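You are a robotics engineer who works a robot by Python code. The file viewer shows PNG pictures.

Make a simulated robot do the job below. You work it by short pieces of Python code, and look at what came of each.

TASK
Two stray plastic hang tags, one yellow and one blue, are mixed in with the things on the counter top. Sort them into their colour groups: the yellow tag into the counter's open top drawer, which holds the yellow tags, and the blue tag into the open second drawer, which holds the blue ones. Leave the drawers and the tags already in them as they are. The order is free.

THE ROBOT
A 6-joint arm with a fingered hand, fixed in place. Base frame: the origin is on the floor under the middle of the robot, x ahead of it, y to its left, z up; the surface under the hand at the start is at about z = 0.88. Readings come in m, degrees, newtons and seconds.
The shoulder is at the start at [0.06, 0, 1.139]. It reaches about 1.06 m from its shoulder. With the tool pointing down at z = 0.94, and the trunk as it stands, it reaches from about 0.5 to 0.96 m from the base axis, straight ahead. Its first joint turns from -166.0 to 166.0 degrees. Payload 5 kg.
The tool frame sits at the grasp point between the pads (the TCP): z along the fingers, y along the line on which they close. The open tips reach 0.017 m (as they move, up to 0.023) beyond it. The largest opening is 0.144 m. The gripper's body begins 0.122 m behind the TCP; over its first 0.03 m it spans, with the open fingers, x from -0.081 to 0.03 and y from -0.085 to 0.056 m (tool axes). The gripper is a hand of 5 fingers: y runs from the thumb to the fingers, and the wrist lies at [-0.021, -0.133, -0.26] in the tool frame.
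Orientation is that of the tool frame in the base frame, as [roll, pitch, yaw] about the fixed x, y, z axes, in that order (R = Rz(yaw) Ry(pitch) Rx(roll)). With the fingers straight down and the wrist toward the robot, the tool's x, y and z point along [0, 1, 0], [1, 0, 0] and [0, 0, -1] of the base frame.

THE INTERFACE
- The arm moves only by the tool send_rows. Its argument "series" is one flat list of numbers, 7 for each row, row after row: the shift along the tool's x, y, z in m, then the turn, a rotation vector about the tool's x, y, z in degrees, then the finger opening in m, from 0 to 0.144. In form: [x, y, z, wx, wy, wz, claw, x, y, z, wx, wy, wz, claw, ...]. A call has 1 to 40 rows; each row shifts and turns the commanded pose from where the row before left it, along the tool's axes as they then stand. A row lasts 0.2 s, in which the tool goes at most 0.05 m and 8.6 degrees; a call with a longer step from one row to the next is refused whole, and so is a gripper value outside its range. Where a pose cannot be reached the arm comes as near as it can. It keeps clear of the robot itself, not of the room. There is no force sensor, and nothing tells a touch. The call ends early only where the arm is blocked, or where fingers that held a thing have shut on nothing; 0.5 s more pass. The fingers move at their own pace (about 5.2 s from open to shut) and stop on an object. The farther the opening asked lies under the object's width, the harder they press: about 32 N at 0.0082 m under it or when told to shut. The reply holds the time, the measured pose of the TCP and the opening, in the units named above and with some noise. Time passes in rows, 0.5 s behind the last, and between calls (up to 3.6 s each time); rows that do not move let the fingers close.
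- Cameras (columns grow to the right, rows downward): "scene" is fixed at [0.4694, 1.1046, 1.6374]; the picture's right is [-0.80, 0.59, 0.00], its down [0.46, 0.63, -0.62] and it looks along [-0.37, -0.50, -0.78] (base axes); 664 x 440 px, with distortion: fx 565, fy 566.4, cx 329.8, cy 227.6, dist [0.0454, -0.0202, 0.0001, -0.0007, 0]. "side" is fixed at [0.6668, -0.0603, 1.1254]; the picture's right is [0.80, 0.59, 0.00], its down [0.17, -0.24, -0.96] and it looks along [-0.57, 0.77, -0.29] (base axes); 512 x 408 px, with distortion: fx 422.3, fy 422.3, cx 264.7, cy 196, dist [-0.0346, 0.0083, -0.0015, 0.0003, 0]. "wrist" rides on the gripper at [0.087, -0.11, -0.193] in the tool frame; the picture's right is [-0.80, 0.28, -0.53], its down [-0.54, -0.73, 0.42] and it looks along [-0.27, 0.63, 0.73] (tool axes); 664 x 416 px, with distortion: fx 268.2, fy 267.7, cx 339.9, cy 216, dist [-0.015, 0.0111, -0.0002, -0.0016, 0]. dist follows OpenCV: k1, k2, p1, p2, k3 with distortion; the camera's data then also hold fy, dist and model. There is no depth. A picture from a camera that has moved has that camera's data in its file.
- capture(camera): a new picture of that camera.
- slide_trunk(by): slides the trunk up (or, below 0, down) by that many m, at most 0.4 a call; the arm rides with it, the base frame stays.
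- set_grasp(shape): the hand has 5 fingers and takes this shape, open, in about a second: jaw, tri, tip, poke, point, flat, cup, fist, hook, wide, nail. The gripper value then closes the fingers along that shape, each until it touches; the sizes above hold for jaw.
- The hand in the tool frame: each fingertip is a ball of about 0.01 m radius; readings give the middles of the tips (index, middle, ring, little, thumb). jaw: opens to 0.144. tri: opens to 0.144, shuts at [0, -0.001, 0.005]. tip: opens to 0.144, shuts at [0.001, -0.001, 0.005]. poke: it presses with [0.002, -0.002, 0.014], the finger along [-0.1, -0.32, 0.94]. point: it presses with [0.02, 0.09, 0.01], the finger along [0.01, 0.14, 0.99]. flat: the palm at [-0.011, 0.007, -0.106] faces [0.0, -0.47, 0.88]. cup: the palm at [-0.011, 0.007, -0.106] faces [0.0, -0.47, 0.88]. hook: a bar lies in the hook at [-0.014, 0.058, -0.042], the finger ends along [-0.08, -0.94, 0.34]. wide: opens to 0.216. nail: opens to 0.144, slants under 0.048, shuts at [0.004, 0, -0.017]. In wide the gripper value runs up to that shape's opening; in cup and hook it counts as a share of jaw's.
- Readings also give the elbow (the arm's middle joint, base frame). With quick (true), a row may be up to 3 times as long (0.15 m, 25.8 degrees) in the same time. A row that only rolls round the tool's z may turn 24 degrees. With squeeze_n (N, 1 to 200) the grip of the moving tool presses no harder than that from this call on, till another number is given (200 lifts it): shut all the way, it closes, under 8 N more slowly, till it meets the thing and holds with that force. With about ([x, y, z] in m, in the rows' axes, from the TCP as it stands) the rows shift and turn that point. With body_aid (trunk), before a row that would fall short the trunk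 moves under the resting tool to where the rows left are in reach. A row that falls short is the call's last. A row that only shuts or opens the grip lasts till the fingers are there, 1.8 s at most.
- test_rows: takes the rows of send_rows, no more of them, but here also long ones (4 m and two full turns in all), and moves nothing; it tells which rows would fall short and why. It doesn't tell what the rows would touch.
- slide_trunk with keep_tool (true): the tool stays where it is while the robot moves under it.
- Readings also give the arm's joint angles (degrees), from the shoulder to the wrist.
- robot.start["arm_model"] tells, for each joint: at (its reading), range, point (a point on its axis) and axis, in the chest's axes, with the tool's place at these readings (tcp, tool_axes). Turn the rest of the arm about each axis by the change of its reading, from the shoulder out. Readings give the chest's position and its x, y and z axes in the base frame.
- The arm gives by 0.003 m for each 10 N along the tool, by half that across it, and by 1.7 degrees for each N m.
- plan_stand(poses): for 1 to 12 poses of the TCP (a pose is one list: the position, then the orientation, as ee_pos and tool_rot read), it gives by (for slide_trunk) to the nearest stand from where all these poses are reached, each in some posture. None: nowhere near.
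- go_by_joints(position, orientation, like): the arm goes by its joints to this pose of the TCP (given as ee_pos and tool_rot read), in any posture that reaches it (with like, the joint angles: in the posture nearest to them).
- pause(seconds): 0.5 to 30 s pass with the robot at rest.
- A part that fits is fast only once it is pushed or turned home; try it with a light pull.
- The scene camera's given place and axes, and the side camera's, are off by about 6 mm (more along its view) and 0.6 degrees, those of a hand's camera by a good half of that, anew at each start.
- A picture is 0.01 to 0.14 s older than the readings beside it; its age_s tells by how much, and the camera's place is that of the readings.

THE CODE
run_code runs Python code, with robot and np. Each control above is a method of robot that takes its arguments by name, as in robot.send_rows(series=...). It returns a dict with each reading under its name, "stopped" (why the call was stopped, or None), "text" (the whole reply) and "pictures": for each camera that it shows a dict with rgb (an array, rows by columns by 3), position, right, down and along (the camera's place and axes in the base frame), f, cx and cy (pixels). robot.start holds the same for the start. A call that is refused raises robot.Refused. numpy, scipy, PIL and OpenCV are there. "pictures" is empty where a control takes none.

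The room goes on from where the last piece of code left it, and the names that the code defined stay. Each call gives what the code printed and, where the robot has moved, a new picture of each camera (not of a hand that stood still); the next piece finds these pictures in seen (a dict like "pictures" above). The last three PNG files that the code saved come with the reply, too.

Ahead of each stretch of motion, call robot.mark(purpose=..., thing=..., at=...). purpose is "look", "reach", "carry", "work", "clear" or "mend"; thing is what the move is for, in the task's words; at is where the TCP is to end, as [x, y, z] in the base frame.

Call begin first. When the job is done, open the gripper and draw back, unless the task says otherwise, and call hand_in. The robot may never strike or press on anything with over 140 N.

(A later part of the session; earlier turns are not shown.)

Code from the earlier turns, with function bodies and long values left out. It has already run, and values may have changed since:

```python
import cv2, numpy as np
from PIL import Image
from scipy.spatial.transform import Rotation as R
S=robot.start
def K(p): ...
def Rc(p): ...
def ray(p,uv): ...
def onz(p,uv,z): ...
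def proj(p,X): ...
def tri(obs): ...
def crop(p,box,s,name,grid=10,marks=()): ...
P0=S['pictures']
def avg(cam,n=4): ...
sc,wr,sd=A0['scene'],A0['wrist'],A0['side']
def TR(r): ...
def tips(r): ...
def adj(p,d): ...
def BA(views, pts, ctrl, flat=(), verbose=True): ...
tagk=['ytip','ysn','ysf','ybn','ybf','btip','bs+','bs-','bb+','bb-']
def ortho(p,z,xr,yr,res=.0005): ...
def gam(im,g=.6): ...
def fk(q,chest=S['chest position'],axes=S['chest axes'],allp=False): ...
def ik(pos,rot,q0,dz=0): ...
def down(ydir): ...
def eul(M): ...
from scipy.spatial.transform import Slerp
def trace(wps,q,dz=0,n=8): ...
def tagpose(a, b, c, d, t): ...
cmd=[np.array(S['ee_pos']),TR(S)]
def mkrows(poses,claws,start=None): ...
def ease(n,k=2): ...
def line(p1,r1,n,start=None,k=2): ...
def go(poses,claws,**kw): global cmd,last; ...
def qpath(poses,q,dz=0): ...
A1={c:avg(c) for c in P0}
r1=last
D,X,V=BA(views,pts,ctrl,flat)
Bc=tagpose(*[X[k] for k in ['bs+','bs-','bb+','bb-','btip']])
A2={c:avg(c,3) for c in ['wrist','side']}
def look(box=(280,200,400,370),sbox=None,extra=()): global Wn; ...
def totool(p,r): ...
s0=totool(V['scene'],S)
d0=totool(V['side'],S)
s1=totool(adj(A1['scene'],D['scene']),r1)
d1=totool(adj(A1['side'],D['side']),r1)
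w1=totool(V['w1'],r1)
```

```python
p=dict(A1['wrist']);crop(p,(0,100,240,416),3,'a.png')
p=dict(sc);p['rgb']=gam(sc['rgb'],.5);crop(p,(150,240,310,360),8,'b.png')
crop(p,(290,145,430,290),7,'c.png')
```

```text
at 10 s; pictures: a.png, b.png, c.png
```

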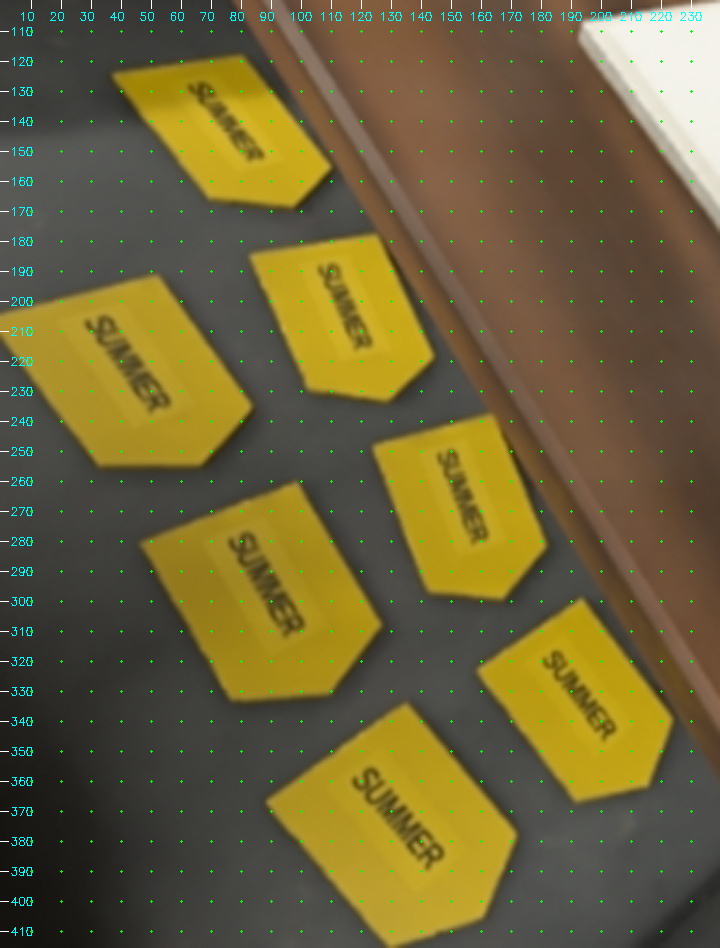

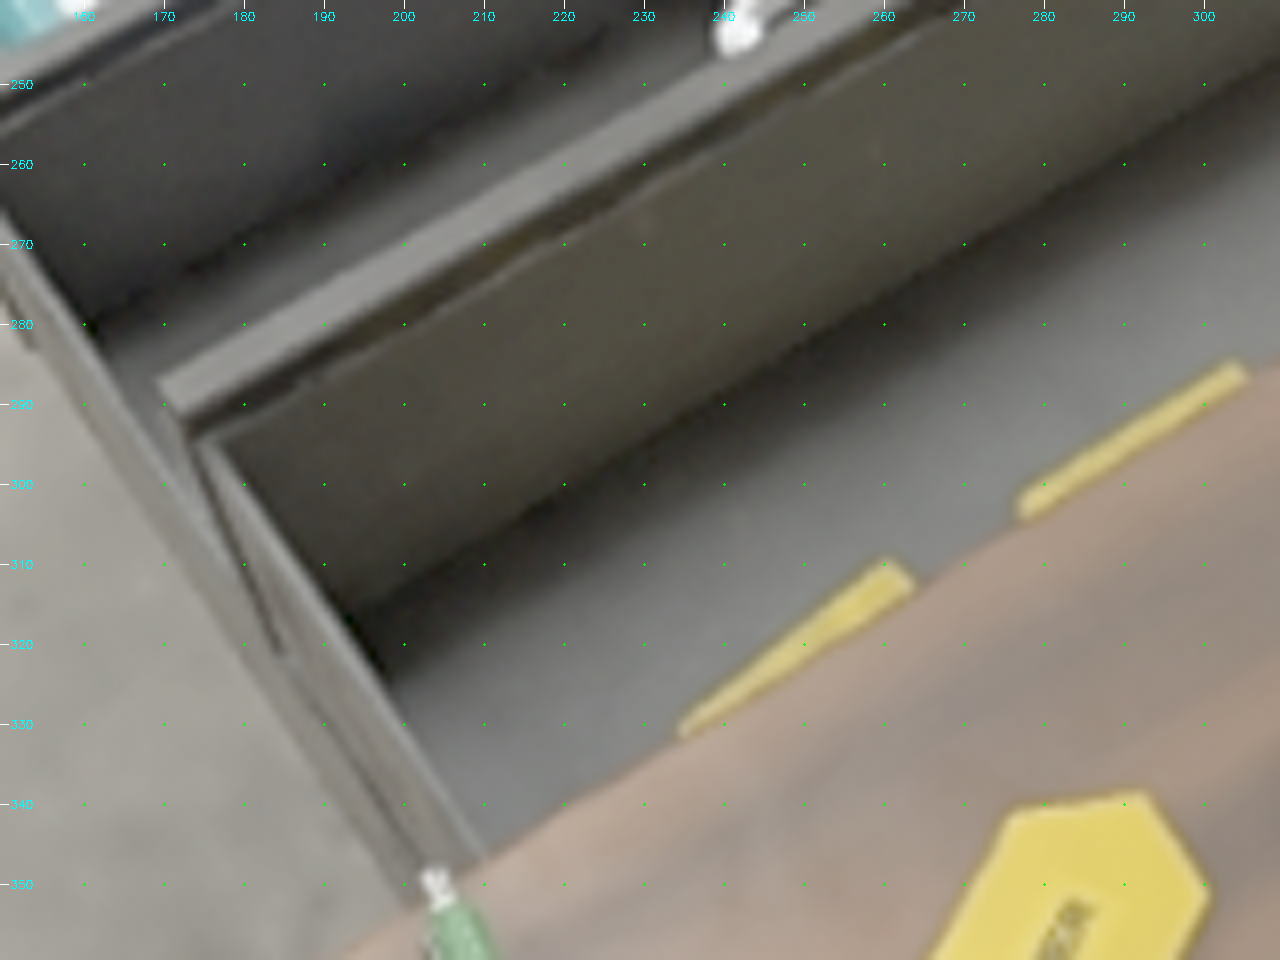

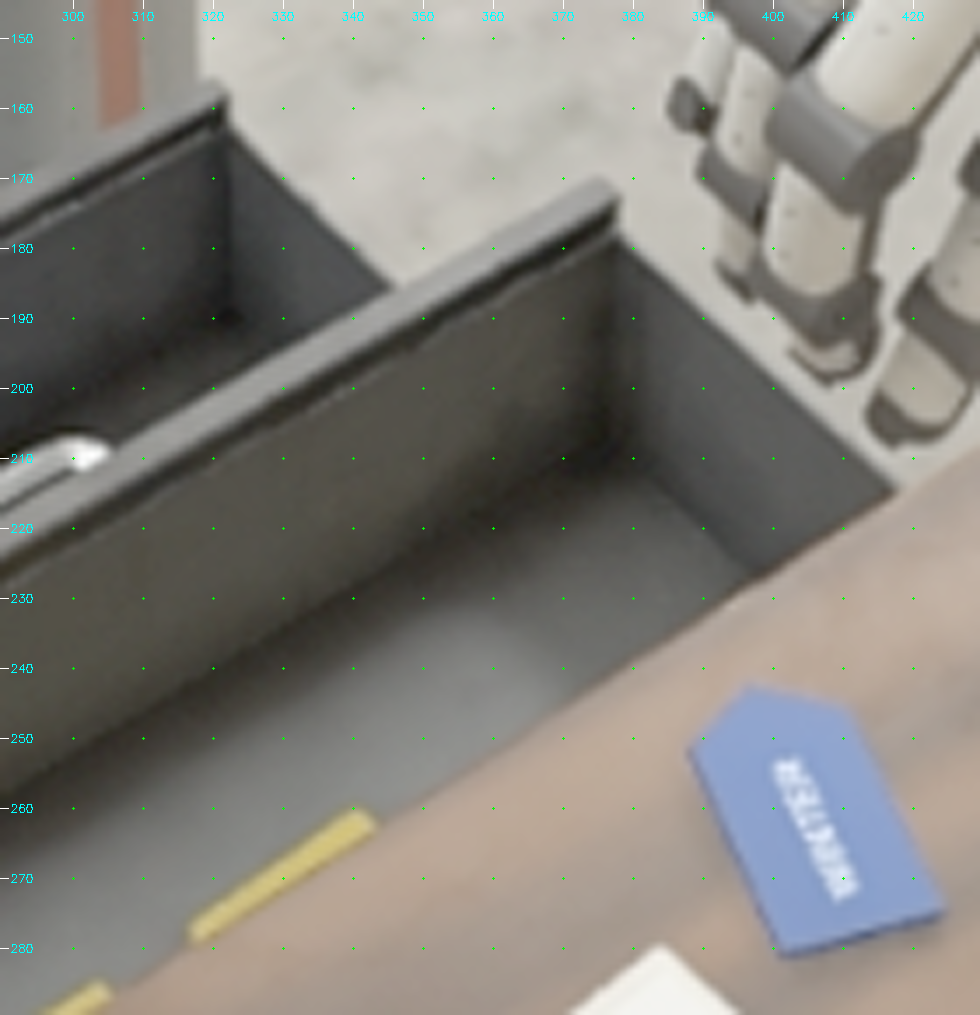

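```python
for a,b,c in [((316.3,277.3),(340.5,263.5),(32,255)),((303.7,284.6),(344.5,253),(46,280.7)),((276.5,302.3),(351.7,232.5),(76.5,333.3)),((260.7,309.3),(356.5,224),(87.8,366.5))]:
    print(tri([(V['scene'],np.array(a)),(V['wrist'],np.array(b)),(V['w1'],np.array(c))]))
print('floor edge',[onz(V['scene'],uv,.735) for uv in [(194,315),(260,276),(378,209.5),(395,224)]])
def caps(a,ra,b,rb,n=5): return [(*(np.array(a)*(1-t)+np.array(b)*t),ra*(1-t)+rb*t) for t in np.linspace(0,1,n)]
H={'index':caps((.003,.034,-.015),.009,(.004,.056,-.028),.011)+caps((.004,.056,-.028),.011,(.006,.073,-.058),.012)+caps((.006,.073,-.058),.012,(.018,.043,-.115),.015),
'mid':caps((-.014,.046,-.114),.014,(-.014,.045,-.046),.013),'ring':caps((-.045,.04,-.116),.014,(-.044,.038,-.05),.013),'little':caps((-.068,.029,-.116),.014,(-.067,.024,-.065),.012),
'thumb':caps((.002,-.037,-.016),.0105,(0,-.068,-.028),.014)+caps((0,-.068,-.028),.014,(0,-.066,-.075),.017)+caps((0,-.066,-.075),.017,(.006,-.055,-.12),.028),
'palm':caps((-.064,.025,-.12),.018,(-.056,-.05,-.155),.026)+caps((.012,.035,-.12),.018,(.0,-.05,-.155),.03),
'wrist':caps((-.021,-.082,-.19),.04,(-.021,-.133,-.26),.05),'cam':caps((.087,-.11,-.193),.025,(.095,-.125,-.21),.025)}
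TAG=[(x+.0025,y-.001,-.008,.0015) for x,y in [(.04,0),(.026,.02),(.026,-.02),(-.034,.02),(-.034,-.02)]]
OB={'counter':((-.154,.70,.85),(1,1.3,.88)),'pad':((.107,.77,.88),(.271,.99,.89)),'bell':((-.092,.757,.88),(-.008,.841,.94)),'pen':((.4,.695,.88),(.435,.84,.892)),
'd1front':((-.056,.539,.725),(.394,.556,.832)),'d1side':((-.053,.55,.73),(-.046,.9,.825)),'d1sideR':((.385,.55,.73),(.392,.9,.825)),'h1':((.093,.495,.784),(.245,.54,.798)),
'd2front':((-.056,.351,.615),(.394,.368,.722)),'d2side':((-.053,.36,.62),(-.046,.9,.715))}
def clear(poses,tag=True,top=6):
    res={}
    for i,(p,r) in enumerate(poses):
        for hn,sp in list(H.items())+([('tag',TAG)] if tag else []):
            sp=np.array(sp);C=np.array(p)+sp[:,:3]@r.T
            for on,(a,b) in OB.items():
                d=(np.linalg.norm(np.maximum(0,np.maximum(np.array(a)-C,C-np.array(b))),axis=1)-sp[:,3]).min()
                if d<res.get((hn,on),(9,))[0]: res[hn,on]=(round(float(d),4),i)
    return sorted(res.items(),key=lambda t:t[1])[:top]
def lean(M,deg): return M@R.from_rotvec([0,deg,0],degrees=True).as_matrix()
for yd in [160,170,180,190]:
  for l in [0,-3]:
    for y in [.604,.61]:
        print(yd,l,y,clear([([.055,y,.729],lean(down(yd),l))],top=4))
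```

```text
(array([0.1511, 0.6212, 0.7374]), [array([-0.1, -0. ]), array([0.1, 0.2]), array([ 0.8, -0.1])])
(array([0.18  , 0.6202, 0.7373]), [array([-0.2,  0.2]), array([0.2, 0.1]), array([ 0.3, -0.5])])
(array([0.2406, 0.6199, 0.7366]), [array([ 0. , -0.3]), array([-0. ,  0.1]), array([1. , 0.2])])
(array([0.2725, 0.6149, 0.7359]), [array([-0.2,  0.2]), array([ 0. , -0.1]), array([-0.4, -0.4])])
floor edge [array([0.3742, 0.5509, 0.735 ]), array([0.2339, 0.5526, 0.735 ]), array([-0.0508,  0.5628,  0.735 ]), array([-0.0537,  0.6132,  0.735 ])]
160 0 0.604 [(('thumb', 'd1front'), (-0.0006, 0)), (('tag', 'd1front'), (0.0062, 0)), (('little', 'counter'), (0.0087, 0)), (('palm', 'counter'), (0.0093, 0))]
160 0 0.61 [(('little', 'counter'), (0.0029, 0)), (('palm', 'counter'), (0.0033, 0)), (('thumb', 'd1front'), (0.0053, 0)), (('tag', 'd1front'), (0.0122, 0))]
160 -3 0.604 [(('thumb', 'd1front'), (-0.0058, 0)), (('tag', 'd1front'), (0.0059, 0)), (('little', 'counter'), (0.014, 0)), (('palm', 'counter'), (0.0153, 0))]
160 -3 0.61 [(('thumb', 'd1front'), (0.0, 0)), (('little', 'counter'), (0.008, 0)), (('palm', 'counter'), (0.0093, 0)), (('tag', 'd1front'), (0.0119, 0))]
170 0 0.604 [(('tag', 'd1front'), (0.0045, 0)), (('thumb', 'd1front'), (0.0087, 0)), (('little', 'counter'), (0.0105, 0)), (('palm', 'counter'), (0.0106, 0))]
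170 0 0.61 [(('little', 'counter'), (0.0047, 0)), (('palm', 'counter'), (0.0047, 0)), (('tag', 'd1front'), (0.0105, 0)), (('thumb', 'd1front'), (0.0141, 0))]
170 -3 0.604 [(('thumb', 'd1front'), (0.0031, 0)), (('tag', 'd1front'), (0.0041, 0)), (('index', 'd1side'), (0.0155, 0)), (('little', 'counter'), (0.0161, 0))]
170 -3 0.61 [(('thumb', 'd1front'), (0.0083, 0)), (('little', 'counter'), (0.0101, 0)), (('tag', 'd1front'), (0.0101, 0)), (('palm', 'counter'), (0.0109, 0))]
180 0 0.604 [(('tag', 'd1front'), (0.004, 0)), (('palm', 'counter'), (0.014, 0)), (('little', 'counter'), (0.0144, 0)), (('index', 'd1side'), (0.016, 0))]
180 0 0.61 [(('palm', 'counter'), (0.008, 0)), (('little', 'counter'), (0.0086, 0)), (('tag', 'd1front'), (0.01, 0)), (('index', 'd1side'), (0.016, 0))]
180 -3 0.604 [(('tag', 'd1front'), (0.0036, 0)), (('index', 'd1front'), (0.0114, 0)), (('thumb', 'd1front'), (0.0114, 0)), (('palm', 'd1front'), (0.0159, 0))]
180 -3 0.61 [(('tag', 'd1front'), (0.0096, 0)), (('little', 'counter'), (0.0142, 0)), (('palm', 'counter'), (0.0144, 0)), (('index', 'd1side'), (0.016, 0))]
190 0 0.604 [(('tag', 'd1front'), (0.0048, 0)), (('palm', 'counter'), (0.0064, 0)), (('index', 'd1front'), (0.0102, 0)), (('palm', 'd1front'), (0.0166, 0))]
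190 0 0.61 [(('palm', 'counter'), (0.0005, 0)), (('tag', 'd1front'), (0.0108, 0)), (('little', 'counter'), (0.0145, 0)), (('index', 'd1front'), (0.0162, 0))]
190 -3 0.604 [(('tag', 'd1front'), (0.0045, 0)), (('index', 'd1front'), (0.005, 0)), (('palm', 'd1front'), (0.0109, 0)), (('palm', 'counter'), (0.0148, 0))]
190 -3 0.61 [(('palm', 'counter'), (0.0089, 0)), (('index', 'd1front'), (0.0104, 0)), (('tag', 'd1front'), (0.0105, 0)), (('palm', 'd1front'), (0.016, 0))]
at 10 s; pictures: none, as the robot has not moved
```

```python
def bez(cps,r1,n,rspan=(0,1),start=None,k=2):
    p0,r0=start or cmd; C=np.array([p0]+[np.array(c,float) for c in cps]); m=len(C)-1
    from math import comb
    u=np.linspace(0,1,400); B=sum(np.outer(comb(m,i)*u**i*(1-u)**(m-i),C[i]) for i in range(m+1))
    s=np.r_[0,np.cumsum(np.linalg.norm(np.diff(B,axis=0),axis=1))]; s/=s[-1]
    sl=Slerp([0,1],R.from_matrix([r0,r1])); out=[]
    for t in ease(n,k):
        a=np.clip((t-rspan[0])/(rspan[1]-rspan[0]),0,1); a=.5*a+.5*(a*a*(3-2*a))
        out.append((np.array([np.interp(t,s,B[:,j]) for j in range(3)]),sl(a).as_matrix()))
    return out
def steps(P):
    a=np.array(mkrows(P,0)).reshape(-1,7);return np.linalg.norm(a[:,:3],axis=1).max(),np.linalg.norm(a[:,3:6],axis=1).max()
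Rp=lean(down(180),-2)
P=bez([(.25,.70,.93),(.055,.608,.96),(.055,.609,.93),(.055,.609,.85),(.055,.609,.785)],Rp,17,(0,.72))
print(steps(P),clear(P));q=qpath(P,np.array(last['joint angles']))
print(robot.test_rows(series=mkrows(P,0))['text'])
```

```text
(np.float64(0.029347420205243495), np.float64(7.124726641424742)) [(('tag', 'd1front'), (0.0087, 15)), (('little', 'counter'), (0.0137, 16)), (('index', 'd1side'), (0.0212, 16)), (('palm', 'counter'), (0.0234, 16)), (('tag', 'pad'), (0.0339, 1)), (('index', 'd1front'), (0.0341, 16))]
[0.324 0.778 0.914] [-62.7  70.3   0.   31.4  15.3  71.7 -89.3] 0.0
[0.309 0.765 0.917] [-63.   65.1   0.   40.6  18.   69.2 -93.3] 0.0
[0.287 0.746 0.921] [-63.7  60.1   0.   49.1  20.2  68.7 -99.5] 0.0
[0.263 0.729 0.925] [ -64.4   56.7    0.    54.8   21.    70.2 -106.1] 0.0
[0.239 0.713 0.928] [ -65.4   54.1    0.    58.9   20.9   72.7 -112.8] 0.0
[0.215 0.697 0.931] [ -66.6   52.1    0.    62.1   20.    75.7 -119.4] 0.0
[0.19  0.682 0.933] [ -68.    50.4    0.    64.8   18.7   78.7 -125.6] 0.0
[0.164 0.667 0.934] [ -69.7   48.9    0.    67.3   17.2   81.4 -131.4] 0.0
[0.139 0.652 0.933] [ -71.6   47.5    0.    69.8   15.8   83.5 -136.4] 0.0
[0.113 0.638 0.929] [ -73.6   46.3    0.    72.5   14.9   84.4 -140.5] 0.0
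[0.089 0.626 0.919] [ -75.6   45.5    0.    75.4   14.8   84.1 -143.7] 0.0
[0.069 0.616 0.9  ] [ -77.3   45.7    0.    78.    15.9   82.  -145.7] 0.0
[0.059 0.611 0.873] [ -78.    47.     0.    80.    18.3   78.3 -146.1] 0.0
[0.056 0.609 0.844] [ -78.3   49.4    0.    80.4   20.3   75.5 -146.9] 0.0
[0.055 0.609 0.814] [ -78.4   52.3    0.    79.9   21.9   73.2 -147.9] 0.0
[0.055 0.609 0.795] [ -78.4   54.4    0.    79.3   22.9   71.9 -148.6] 0.0
[0.055 0.609 0.785] [ -78.4   55.5    0.    79.    23.4   71.2 -149. ] 0.0
every row is in reach
fingertips at the last pose, as now bent (base frame): [[0.03, 0.603, 0.801], [0.06, 0.617, 0.867], [0.064, 0.64, 0.878], [0.065, 0.656, 0.885], [0.085, 0.603, 0.803]]
at 10 s; pictures: scene, wrist, side
```

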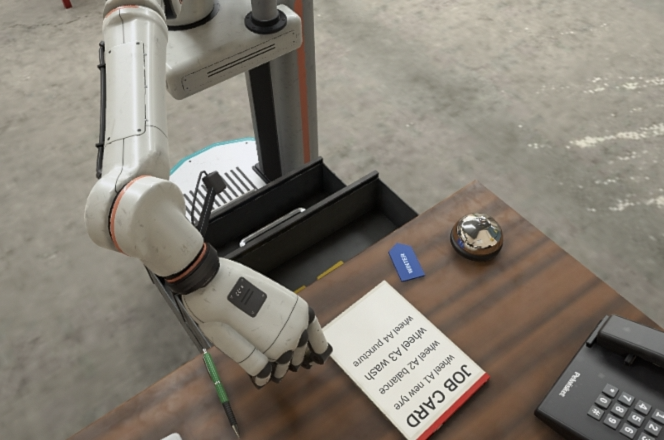

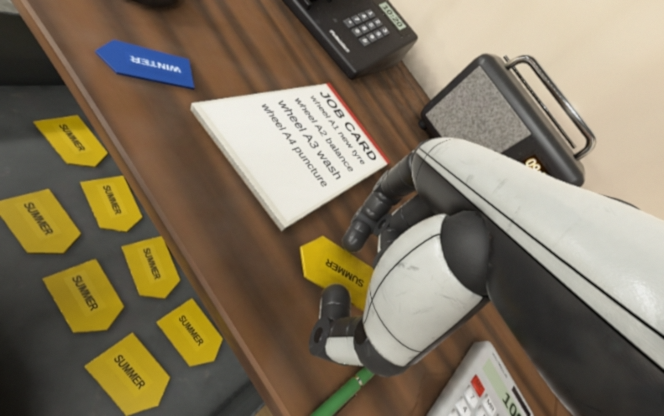

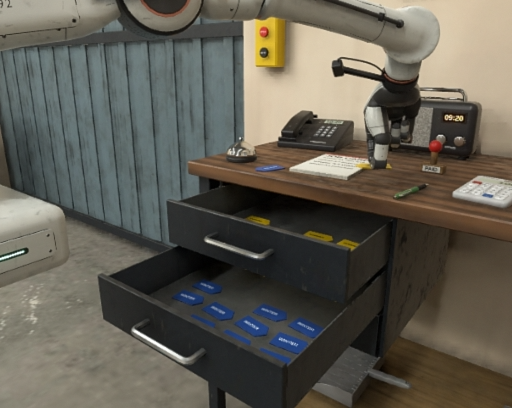

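```python
robot.mark(purpose='carry',thing='yellow tag',at=[.055,.61,.73])
P=bez([(.25,.70,.93),(.055,.61,.95),(.055,.61,.91),(.055,.61,.84)],Rp,16,(0,.85))
print(steps(P),clear(P))
r=go(P,0.0)
look()
```

```text
(np.float64(0.02745695652772609), np.float64(6.447196056807065)) [(('tag', 'd1front'), (0.0169, 15)), (('little', 'counter'), (0.0252, 15)), (('tag', 'pad'), (0.0336, 1)), (('index', 'pad'), (0.036, 2)), (('ring', 'counter'), (0.0361, 15)), (('thumb', 'counter'), (0.0395, 0))]
time_s: 14.2
ee_pos: [0.0551, 0.6079, 0.8414]
tool_rot: [180.0, 2.1, -89.7]
opening: 0.0201
shape: nail
fingertips: [[0.0044, 0.0182, -0.0167], [-0.0119, -0.0059, -0.0667], [-0.036, -0.0099, -0.0785], [-0.0523, -0.012, -0.0882], [0.0024, -0.0216, -0.0183]]
joint angles: [-78.3, 49.3, 0.0, 81.1, 20.6, 75.0, -147.5]
elbow: [0.1222, 0.2879, 1.3398]
joints allow a turn about the tool's z of: [70.0, -30.0]
trunk travel left (down, up): [-0.548, 0.042]
chest position: [-0.0002, 0.0032, 1.1393]
chest axes: [[1.0, 0.0, 0.0002], [0.0, 1.0, -0.0024], [-0.0002, 0.0024, 1.0]]
stopped in row 16: the held thing left the tool; the commanded pose is now the measured one
stopped stopped in row 16: the held thing left the tool; the commanded pose is now the measured one | meas-cmd [ 0.0001 -0.0021  0.0014] [-0.0107 -0.1    -0.2998]
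at 15 s; pictures: scene, wrist, side, a.png, b.png
```

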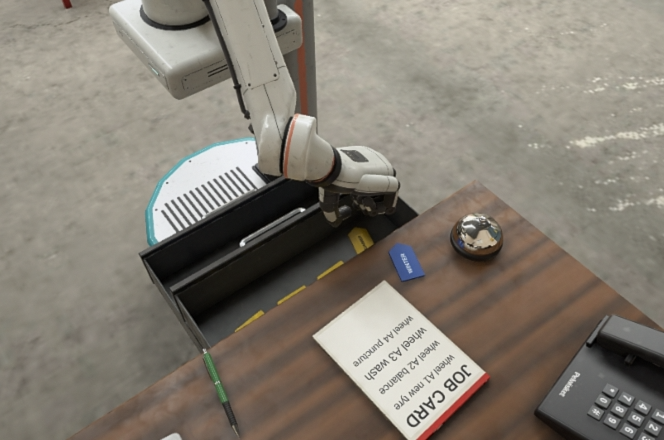

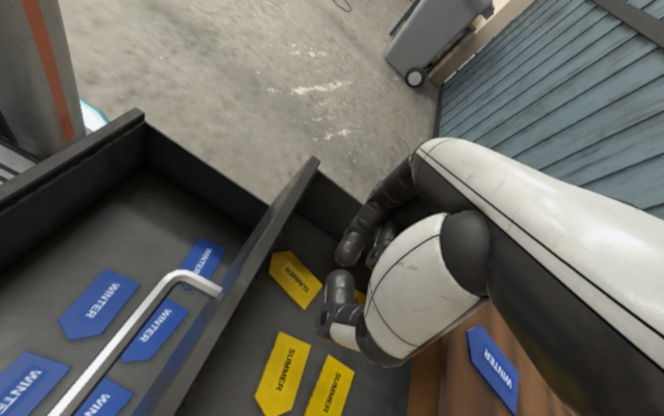

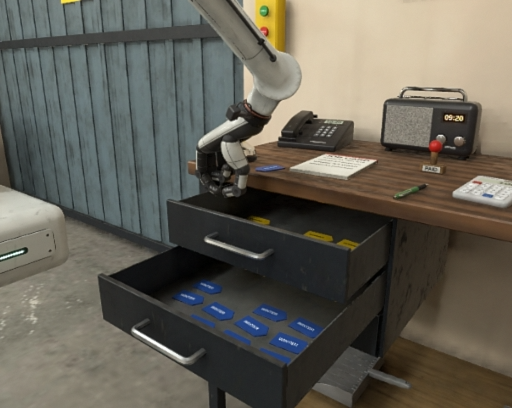

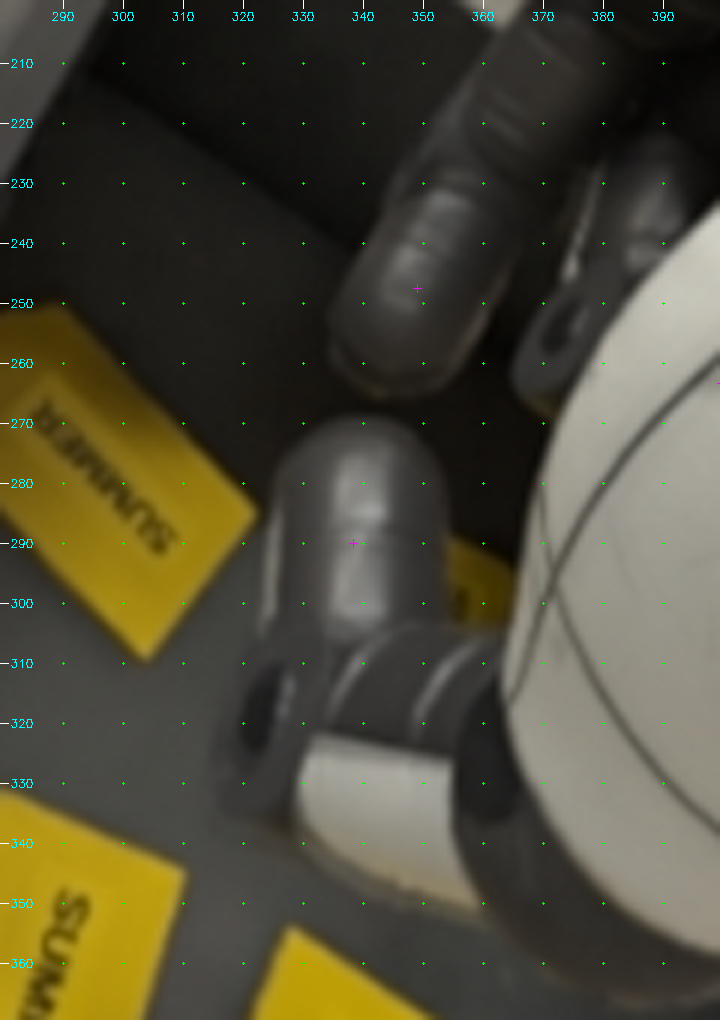

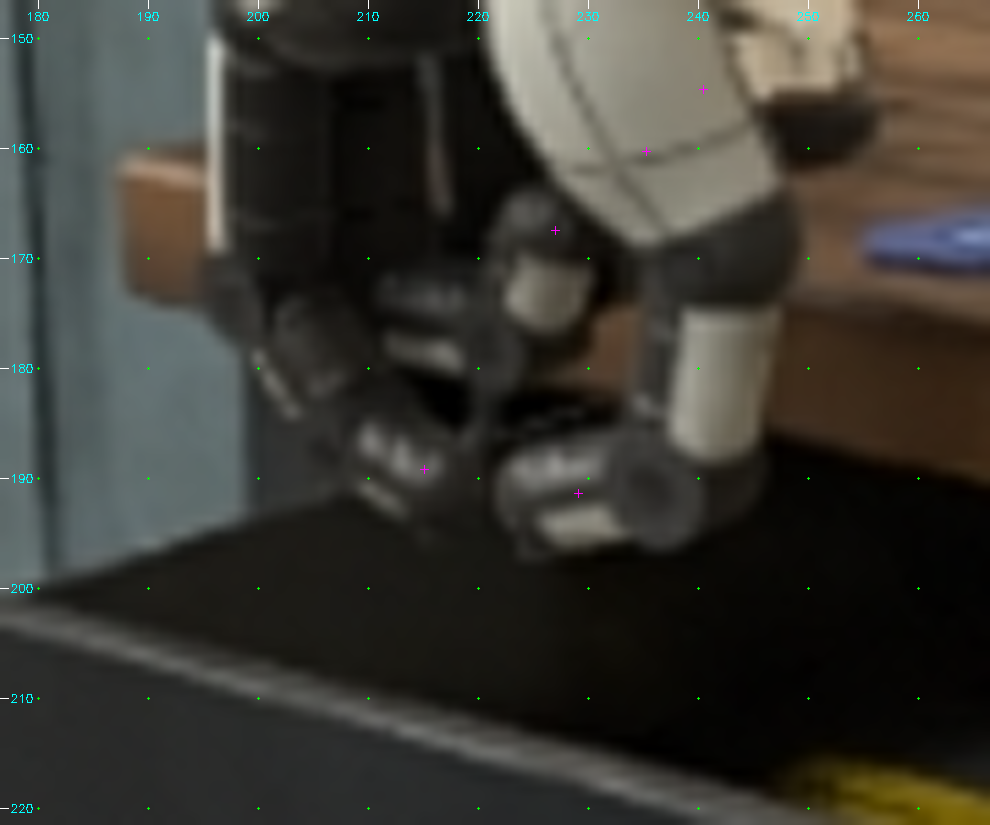

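```python
cmd=[np.array(last['ee_pos']),TR(last)]
A3={c:avg(c,10) for c in P0};W3={c:adj(A3[c],D[c]) for c in A3}
cam_t=TR(S).T@(P0['wrist']['position']-np.array(S['ee_pos'])); cam_R=TR(S).T@Rc(P0['wrist'])
def tcp_from(p):
    M=Rc(p)@cam_R.T; return p['position']-M@cam_t,eul(M)
print(cam_t)
for n,A in [('hover',A1),('down',A2),('now',A3)]: print(n,tcp_from(A['wrist']))
Image.fromarray(np.vstack([gam(ortho(W3['wrist'],.737,(-.1,.45),(.5,.75))),gam(ortho(W3['wrist'],.627,(-.1,.45),(.33,.62)))])).save('a.png')
p=dict(W3['side']);p['rgb']=gam(p['rgb'],.45);crop(p,(190,165,255,210),18,'b.png')
p=dict(W3['wrist']);p['rgb']=gam(p['rgb'],.5);crop(p,(300,215,390,340),9,'c.png')
```

```text
[ 0.0871 -0.1092 -0.1917]
hover (array([0.3297, 0.7825, 0.9168]), array([ 179.7859,    0.2904, -151.5911]))
down (array([0.3312, 0.7846, 0.8776]), array([ 179.6095,    0.1922, -151.5607]))
now (array([0.0546, 0.6084, 0.8419]), array([179.9702,   2.1375, -89.8308]))
at 15 s; pictures: a.png, b.png, c.png
```

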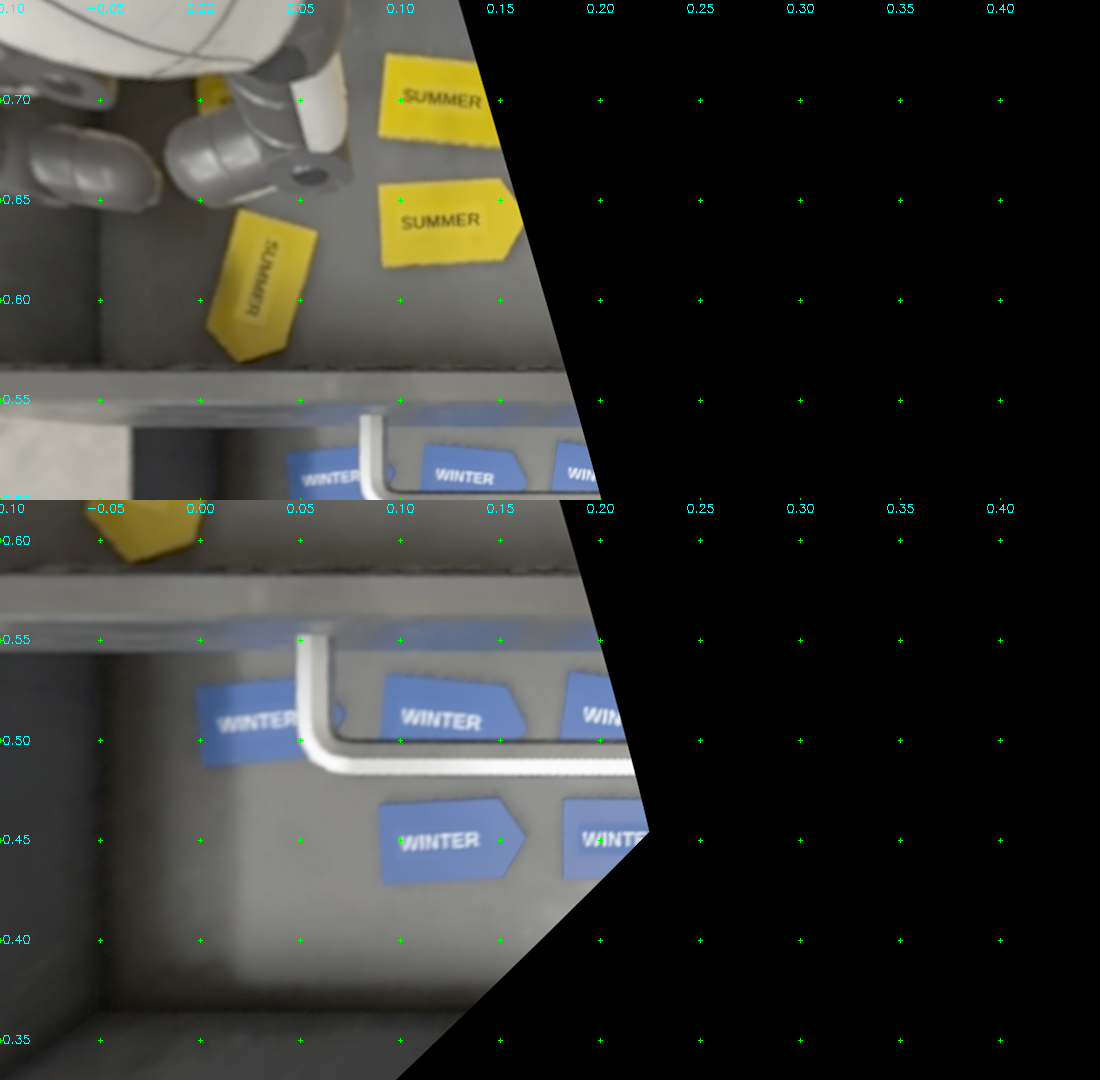

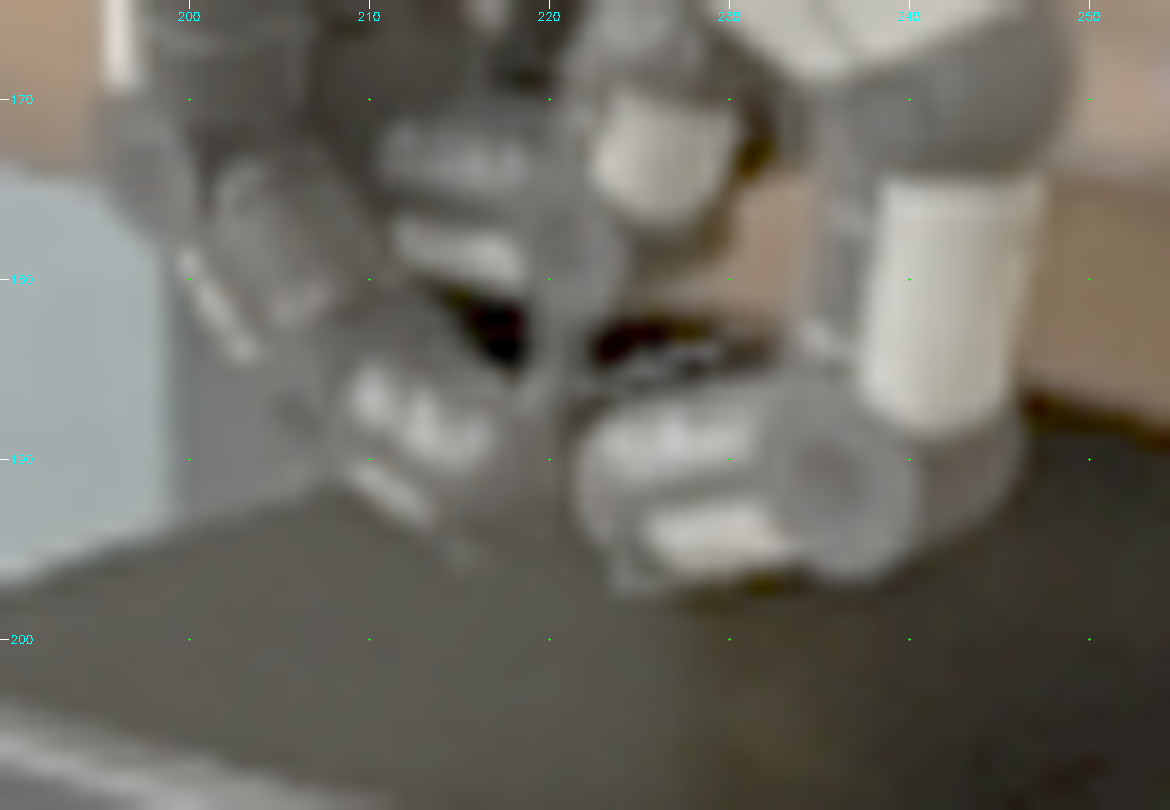

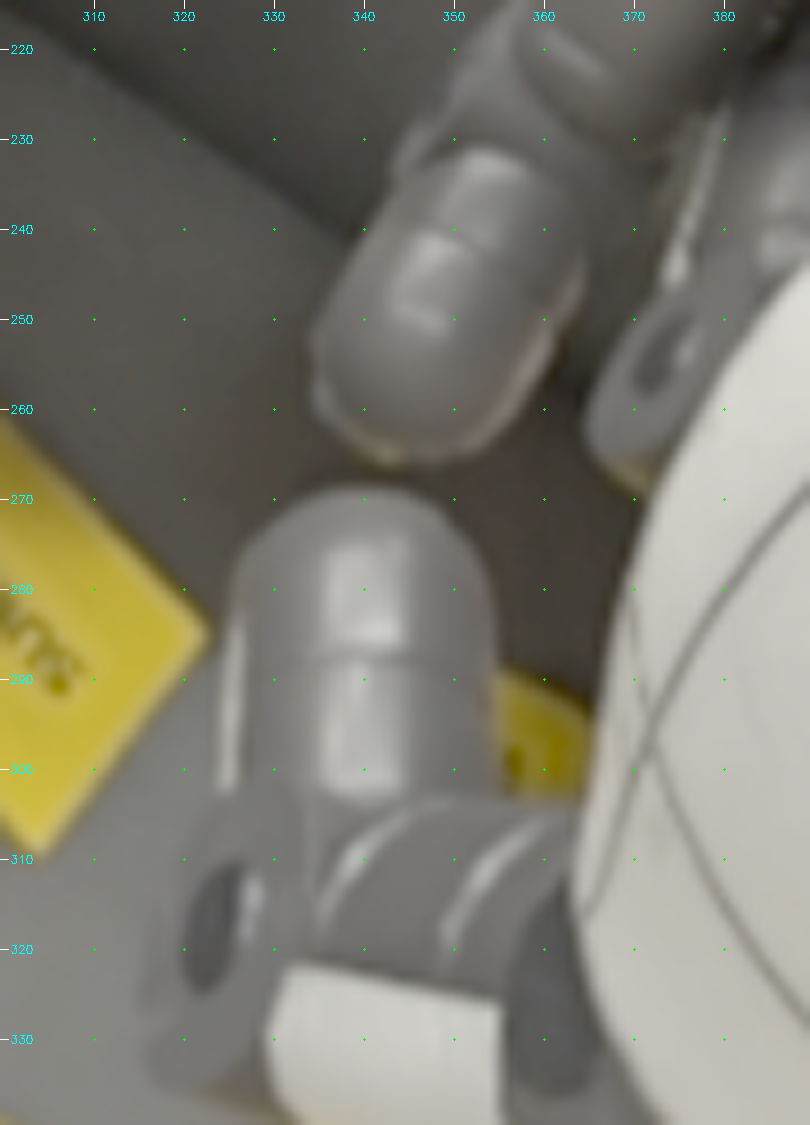

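```python
Rb=down(Bc[1]+270)
gb=np.array([*Bc[0],0])-Rb@np.array([.003,-.0005,0])
robot.mark(purpose='reach',thing='blue tag',at=[float(gb[0]),float(gb[1]),.873])
P=bez([(.055,.61,.92),(.06,.69,.945),(gb[0],gb[1],.93),(gb[0],gb[1],.893)],Rb,11,(0.1,.9))
print(steps(P),clear(P,tag=False))
t=robot.test_rows(series=mkrows(P,.044))['text'];print(t)
if 'every row' in t:
    r=go(P,.044)
    look(extra=[X[k] for k in tagk[5:]+['pad-','pad+']])
    print(tcp_from(avg('wrist',8)))
```

```text
(np.float64(0.024426277609314907), np.float64(3.506653484168783)) [(('index', 'bell'), (0.0006, 10)), (('thumb', 'pad'), (0.0169, 10)), (('thumb', 'counter'), (0.0185, 10)), (('index', 'counter'), (0.019, 10)), (('mid', 'bell'), (0.0278, 10)), (('little', 'counter'), (0.0338, 0))]
every row is in reach
fingertips at the last pose, as now bent (base frame): [[0.059, 0.764, 0.907], [0.081, 0.775, 0.959], [0.093, 0.796, 0.971], [0.1, 0.81, 0.979], [0.086, 0.757, 0.91]]
time_s: 18.1
ee_pos: [0.0703, 0.7636, 0.8914]
tool_rot: [180.0, 0.2, -109.7]
opening: 0.0423
shape: nail
fingertips: [[0.0024, 0.0311, -0.0158], [-0.0137, -0.0051, -0.0672], [-0.0354, -0.0099, -0.0778], [-0.0523, -0.0123, -0.0869], [0.0018, -0.0339, -0.0176]]
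joint angles: [-78.9, 69.1, 0.0, 36.6, 13.8, 85.7, -117.9]
elbow: [0.127, 0.339, 1.229]
joints allow a turn about the tool's z of: [60.0, 0.0]
trunk travel left (down, up): [-0.548, 0.042]
chest position: [-0.0001, 0.0036, 1.1393]
chest axes: [[1.0, 0.0, 0.0001], [0.0, 1.0, -0.0028], [-0.0001, 0.0028, 1.0]]
stopped None | meas-cmd [-0.0001 -0.0013 -0.0016] [-0.0003 -0.2    -0.1686]
(array([0.0718, 0.7643, 0.8916]), array([ 179.9423,    0.1816, -109.7752]))
at 18 s; pictures: scene, wrist, side, a.png, b.png
```

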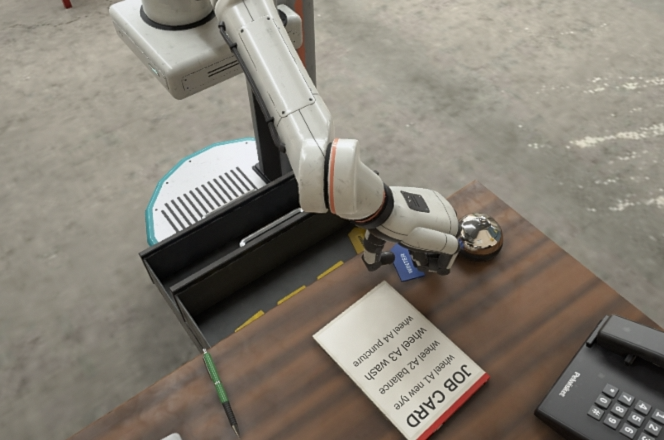

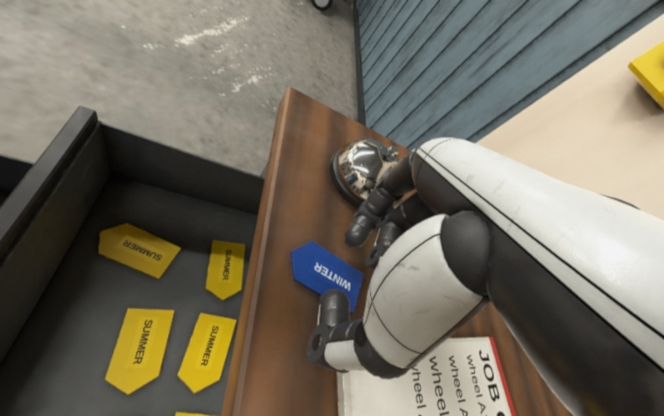

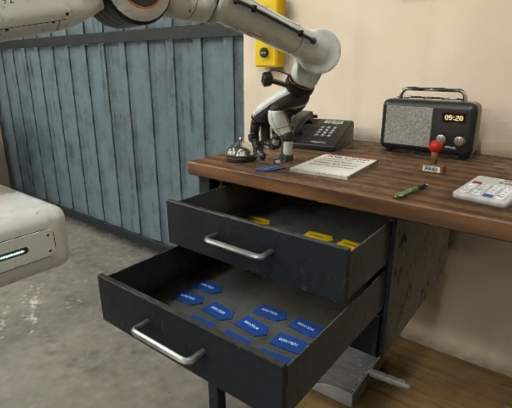

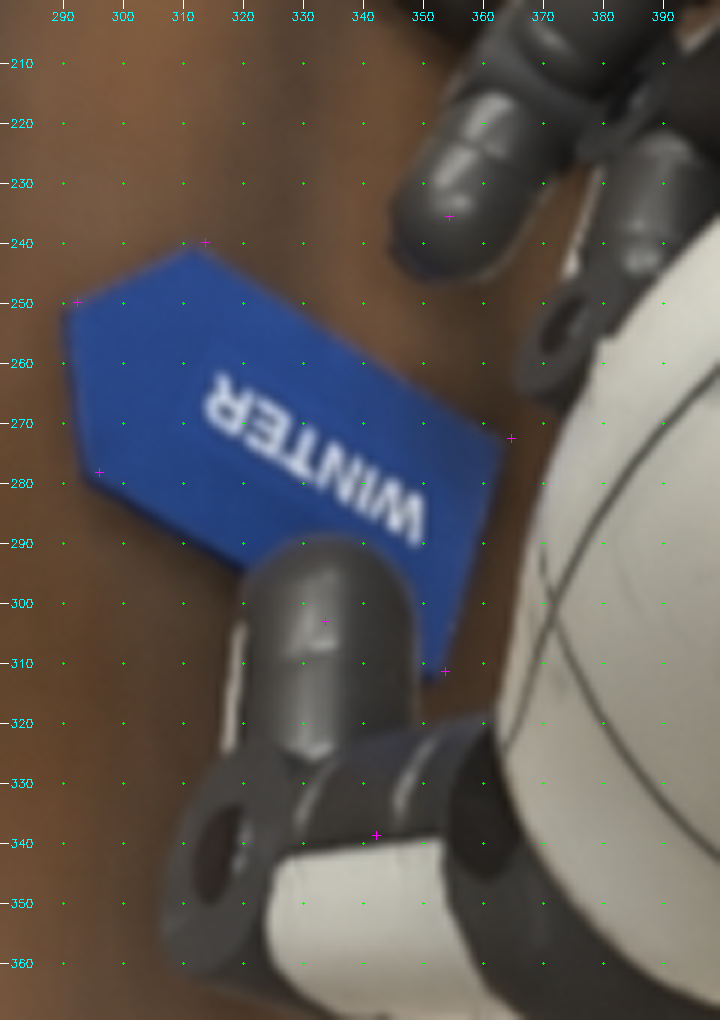

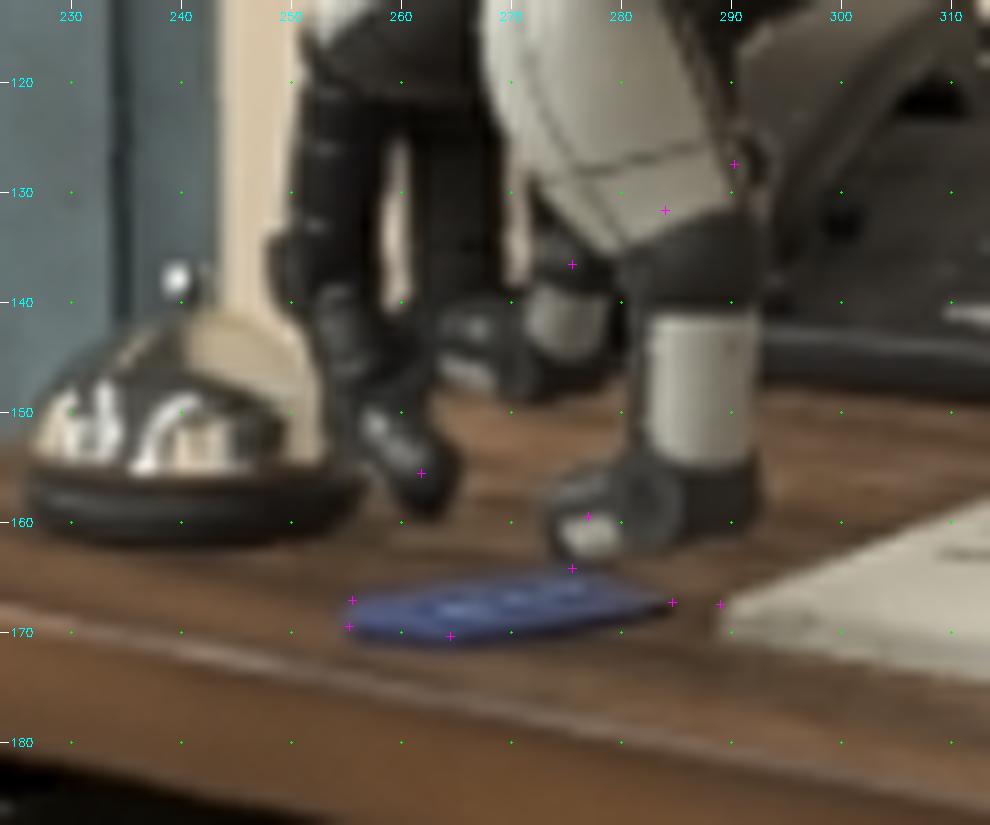

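```python
w=adj(avg('wrist',10),D['wrist']); tp,te=tcp_from(avg('wrist',10)); print(tp,te)
Q=[onz(w,uv,.883) for uv in [(293.2,279),(311.5,240.7),(352.8,312.3),(363.7,273),(289.8,251)]]
B2=tagpose(*Q);print(B2,Bc)
Mt=R.from_euler('xyz',te,degrees=True).as_matrix()
print('tag in tool',Mt.T@(np.array([*B2[0],.883])-tp),Mt.T@(np.array([*Bc[0],.883])-tp))
print('bell base',[onz(V['scene'],uv,.886) for uv in [(450,237),(478,260),(502.5,240)]])
qn=np.array(last['joint angles'])
for yd in [150,160,170,180]:
  for l in [0,-3]:
    for xy in [(.05,.425),(.05,.435),(.05,.445)]:
        pz=([*xy,.62],lean(down(yd),l))
        q=qn
        for p_,r_ in line([*xy,.85],pz[1],6)+line(*pz,6,start=([*xy,.85],pz[1])): q,e=ik(np.array(p_),r_,q)
        print(yd,l,xy,np.round(q,1),round(e,4),clear([pz],top=3))
```

```text
[0.0718 0.7643 0.8916] [ 179.9423    0.1816 -109.7752]
(array([0.0709, 0.7602]), np.float64(-109.06735738610472), np.float64(0.039993891789993775), np.float64(0.0739920106981165)) (array([0.0698, 0.7619]), np.float64(-109.86864332037115), np.float64(0.039726147095107384), np.float64(0.07316370064773638))
tag in tool [ 0.0041 -0.0004  0.0086] [0.003  0.0011 0.0086]
bell base [array([-0.0202,  0.7718,  0.886 ]), array([-0.0234,  0.8324,  0.886 ]), array([-0.0847,  0.8286,  0.886 ])]
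150 0 (0.05, 0.425) [ -73.5   59.     0.   113.6   77.3   40.7 -172. ] 0.0136 [(('thumb', 'd2front'), (-0.0001, 0)), (('palm', 'h1'), (0.014, 0)), (('index', 'd2side'), (0.0178, 0))]
150 0 (0.05, 0.435) [ -73.8   59.3    0.   112.6   77.6   40.9 -172. ] 0.0111 [(('palm', 'h1'), (0.007, 0)), (('thumb', 'd2front'), (0.0096, 0)), (('little', 'd1front'), (0.0166, 0))]
150 0 (0.05, 0.445) [ -74.1   59.6    0.   111.6   78.    41.  -172. ] 0.0085 [(('palm', 'h1'), (-0.0005, 0)), (('little', 'd1front'), (0.0066, 0)), (('palm', 'd1front'), (0.0081, 0))]
150 -3 (0.05, 0.425) [ -74.3   58.4    0.   113.9   78.2   39.3 -172. ] 0.0224 [(('thumb', 'd2front'), (-0.0049, 0)), (('index', 'd2side'), (0.0163, 0)), (('palm', 'h1'), (0.017, 0))]
150 -3 (0.05, 0.435) [ -74.6   58.7    0.   112.9   78.6   39.4 -172. ] 0.0199 [(('thumb', 'd2front'), (0.0047, 0)), (('palm', 'h1'), (0.0098, 0)), (('index', 'd2side'), (0.0163, 0))]
150 -3 (0.05, 0.445) [ -74.9   59.     0.   111.9   78.9   39.5 -172. ] 0.0174 [(('palm', 'h1'), (0.0027, 0)), (('little', 'd1front'), (0.0119, 0)), (('palm', 'd1front'), (0.0136, 0))]
160 0 (0.05, 0.425) [ -73.6   59.8    0.   110.9   66.6   43.1 -172. ] 0.0086 [(('palm', 'h1'), (0.0076, 0)), (('thumb', 'd2front'), (0.0085, 0)), (('index', 'd2side'), (0.0134, 0))]
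160 0 (0.05, 0.435) [ -73.8   60.1    0.   109.8   66.9   43.3 -172. ] 0.0061 [(('palm', 'h1'), (0.0, 0)), (('index', 'd2side'), (0.0134, 0)), (('little', 'd1front'), (0.0162, 0))]
160 0 (0.05, 0.445) [ -74.    60.5    0.   108.8   67.1   43.5 -172. ] 0.0036 [(('palm', 'h1'), (-0.009, 0)), (('little', 'd1front'), (0.0062, 0)), (('palm', 'd1front'), (0.0073, 0))]
160 -3 (0.05, 0.425) [ -74.3   59.2    0.   111.3   67.4   41.7 -172. ] 0.0177 [(('thumb', 'd2front'), (0.0031, 0)), (('index', 'd2side'), (0.0123, 0)), (('palm', 'h1'), (0.0126, 0))]
160 -3 (0.05, 0.435) [ -74.5   59.6    0.   110.2   67.7   41.9 -172. ] 0.0152 [(('palm', 'h1'), (0.0038, 0)), (('index', 'd2side'), (0.0123, 0)), (('thumb', 'd2front'), (0.0126, 0))]
160 -3 (0.05, 0.445) [ -74.7   59.9    0.   109.1   67.9   42.1 -172. ] 0.0127 [(('palm', 'h1'), (-0.0039, 0)), (('little', 'd1front'), (0.012, 0)), (('index', 'd2side'), (0.0123, 0))]
170 0 (0.05, 0.425) [ -74.    60.7    0.   107.9   56.1   45.9 -172. ] 0.0048 [(('palm', 'h1'), (-0.0008, 0)), (('index', 'd2side'), (0.0111, 0)), (('tag', 'd2front'), (0.0135, 0))]
170 0 (0.05, 0.435) [ -74.1   61.1    0.   106.7   56.2   46.3 -172. ] 0.0023 [(('palm', 'h1'), (-0.0097, 0)), (('index', 'd2side'), (0.0111, 0)), (('wrist', 'h1'), (0.0149, 0))]
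170 0 (0.05, 0.445) [ -74.3   61.5    0.   105.5   56.2   46.7 -171.9] 0.0 [(('palm', 'h1'), (-0.0163, 0)), (('wrist', 'h1'), (0.0052, 0)), (('little', 'd1front'), (0.008, 0))]
170 -3 (0.05, 0.425) [ -74.6   60.1    0.   108.3   56.9   44.6 -172. ] 0.014 [(('palm', 'h1'), (0.0061, 0)), (('index', 'd2side'), (0.0105, 0)), (('thumb', 'd2front'), (0.0115, 0))]
170 -3 (0.05, 0.435) [ -74.7   60.5    0.   107.2   57.    44.9 -172. ] 0.0116 [(('palm', 'h1'), (-0.0035, 0)), (('index', 'd2side'), (0.0105, 0)), (('thumb', 'd2front'), (0.0206, 0))]
170 -3 (0.05, 0.445) [ -74.9   60.9    0.   106.    57.1   45.3 -172. ] 0.0091 [(('palm', 'h1'), (-0.0128, 0)), (('index', 'd2side'), (0.0105, 0)), (('little', 'd1front'), (0.0141, 0))]
180 0 (0.05, 0.425) [ -74.9   61.7    0.   104.5   45.6   49.3 -172. ] 0.0025 [(('palm', 'h1'), (-0.0094, 0)), (('wrist', 'h1'), (0.0104, 0)), (('index', 'd2side'), (0.011, 0))]
180 0 (0.05, 0.435) [ -75.    62.2    0.   103.2   45.6   49.9 -172. ] 0.0002 [(('palm', 'h1'), (-0.0162, 0)), (('wrist', 'h1'), (0.0008, 0)), (('index', 'd2side'), (0.011, 0))]
180 0 (0.05, 0.445) [ -75.2   62.7    0.   101.4   44.6   50.6 -170.7] 0.0 [(('palm', 'h1'), (-0.017, 0)), (('wrist', 'h1'), (-0.0086, 0)), (('index', 'd2side'), (0.011, 0))]
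180 -3 (0.05, 0.425) [ -75.4   61.1    0.   105.1   46.5   47.9 -172. ] 0.0119 [(('palm', 'h1'), (-0.0029, 0)), (('index', 'd2side'), (0.011, 0)), (('tag', 'd2front'), (0.0126, 0))]
180 -3 (0.05, 0.435) [ -75.5   61.6    0.   103.8   46.5   48.5 -172. ] 0.0096 [(('palm', 'h1'), (-0.0123, 0)), (('wrist', 'h1'), (0.0106, 0)), (('index', 'd2side'), (0.011, 0))]
180 -3 (0.05, 0.445) [ -75.6   62.1    0.   102.5   46.4   49.  -172. ] 0.0073 [(('palm', 'h1'), (-0.0193, 0)), (('wrist', 'h1'), (0.001, 0)), (('index', 'd2side'), (0.011, 0))]
at 18 s; pictures: none, as the robot has not moved
```

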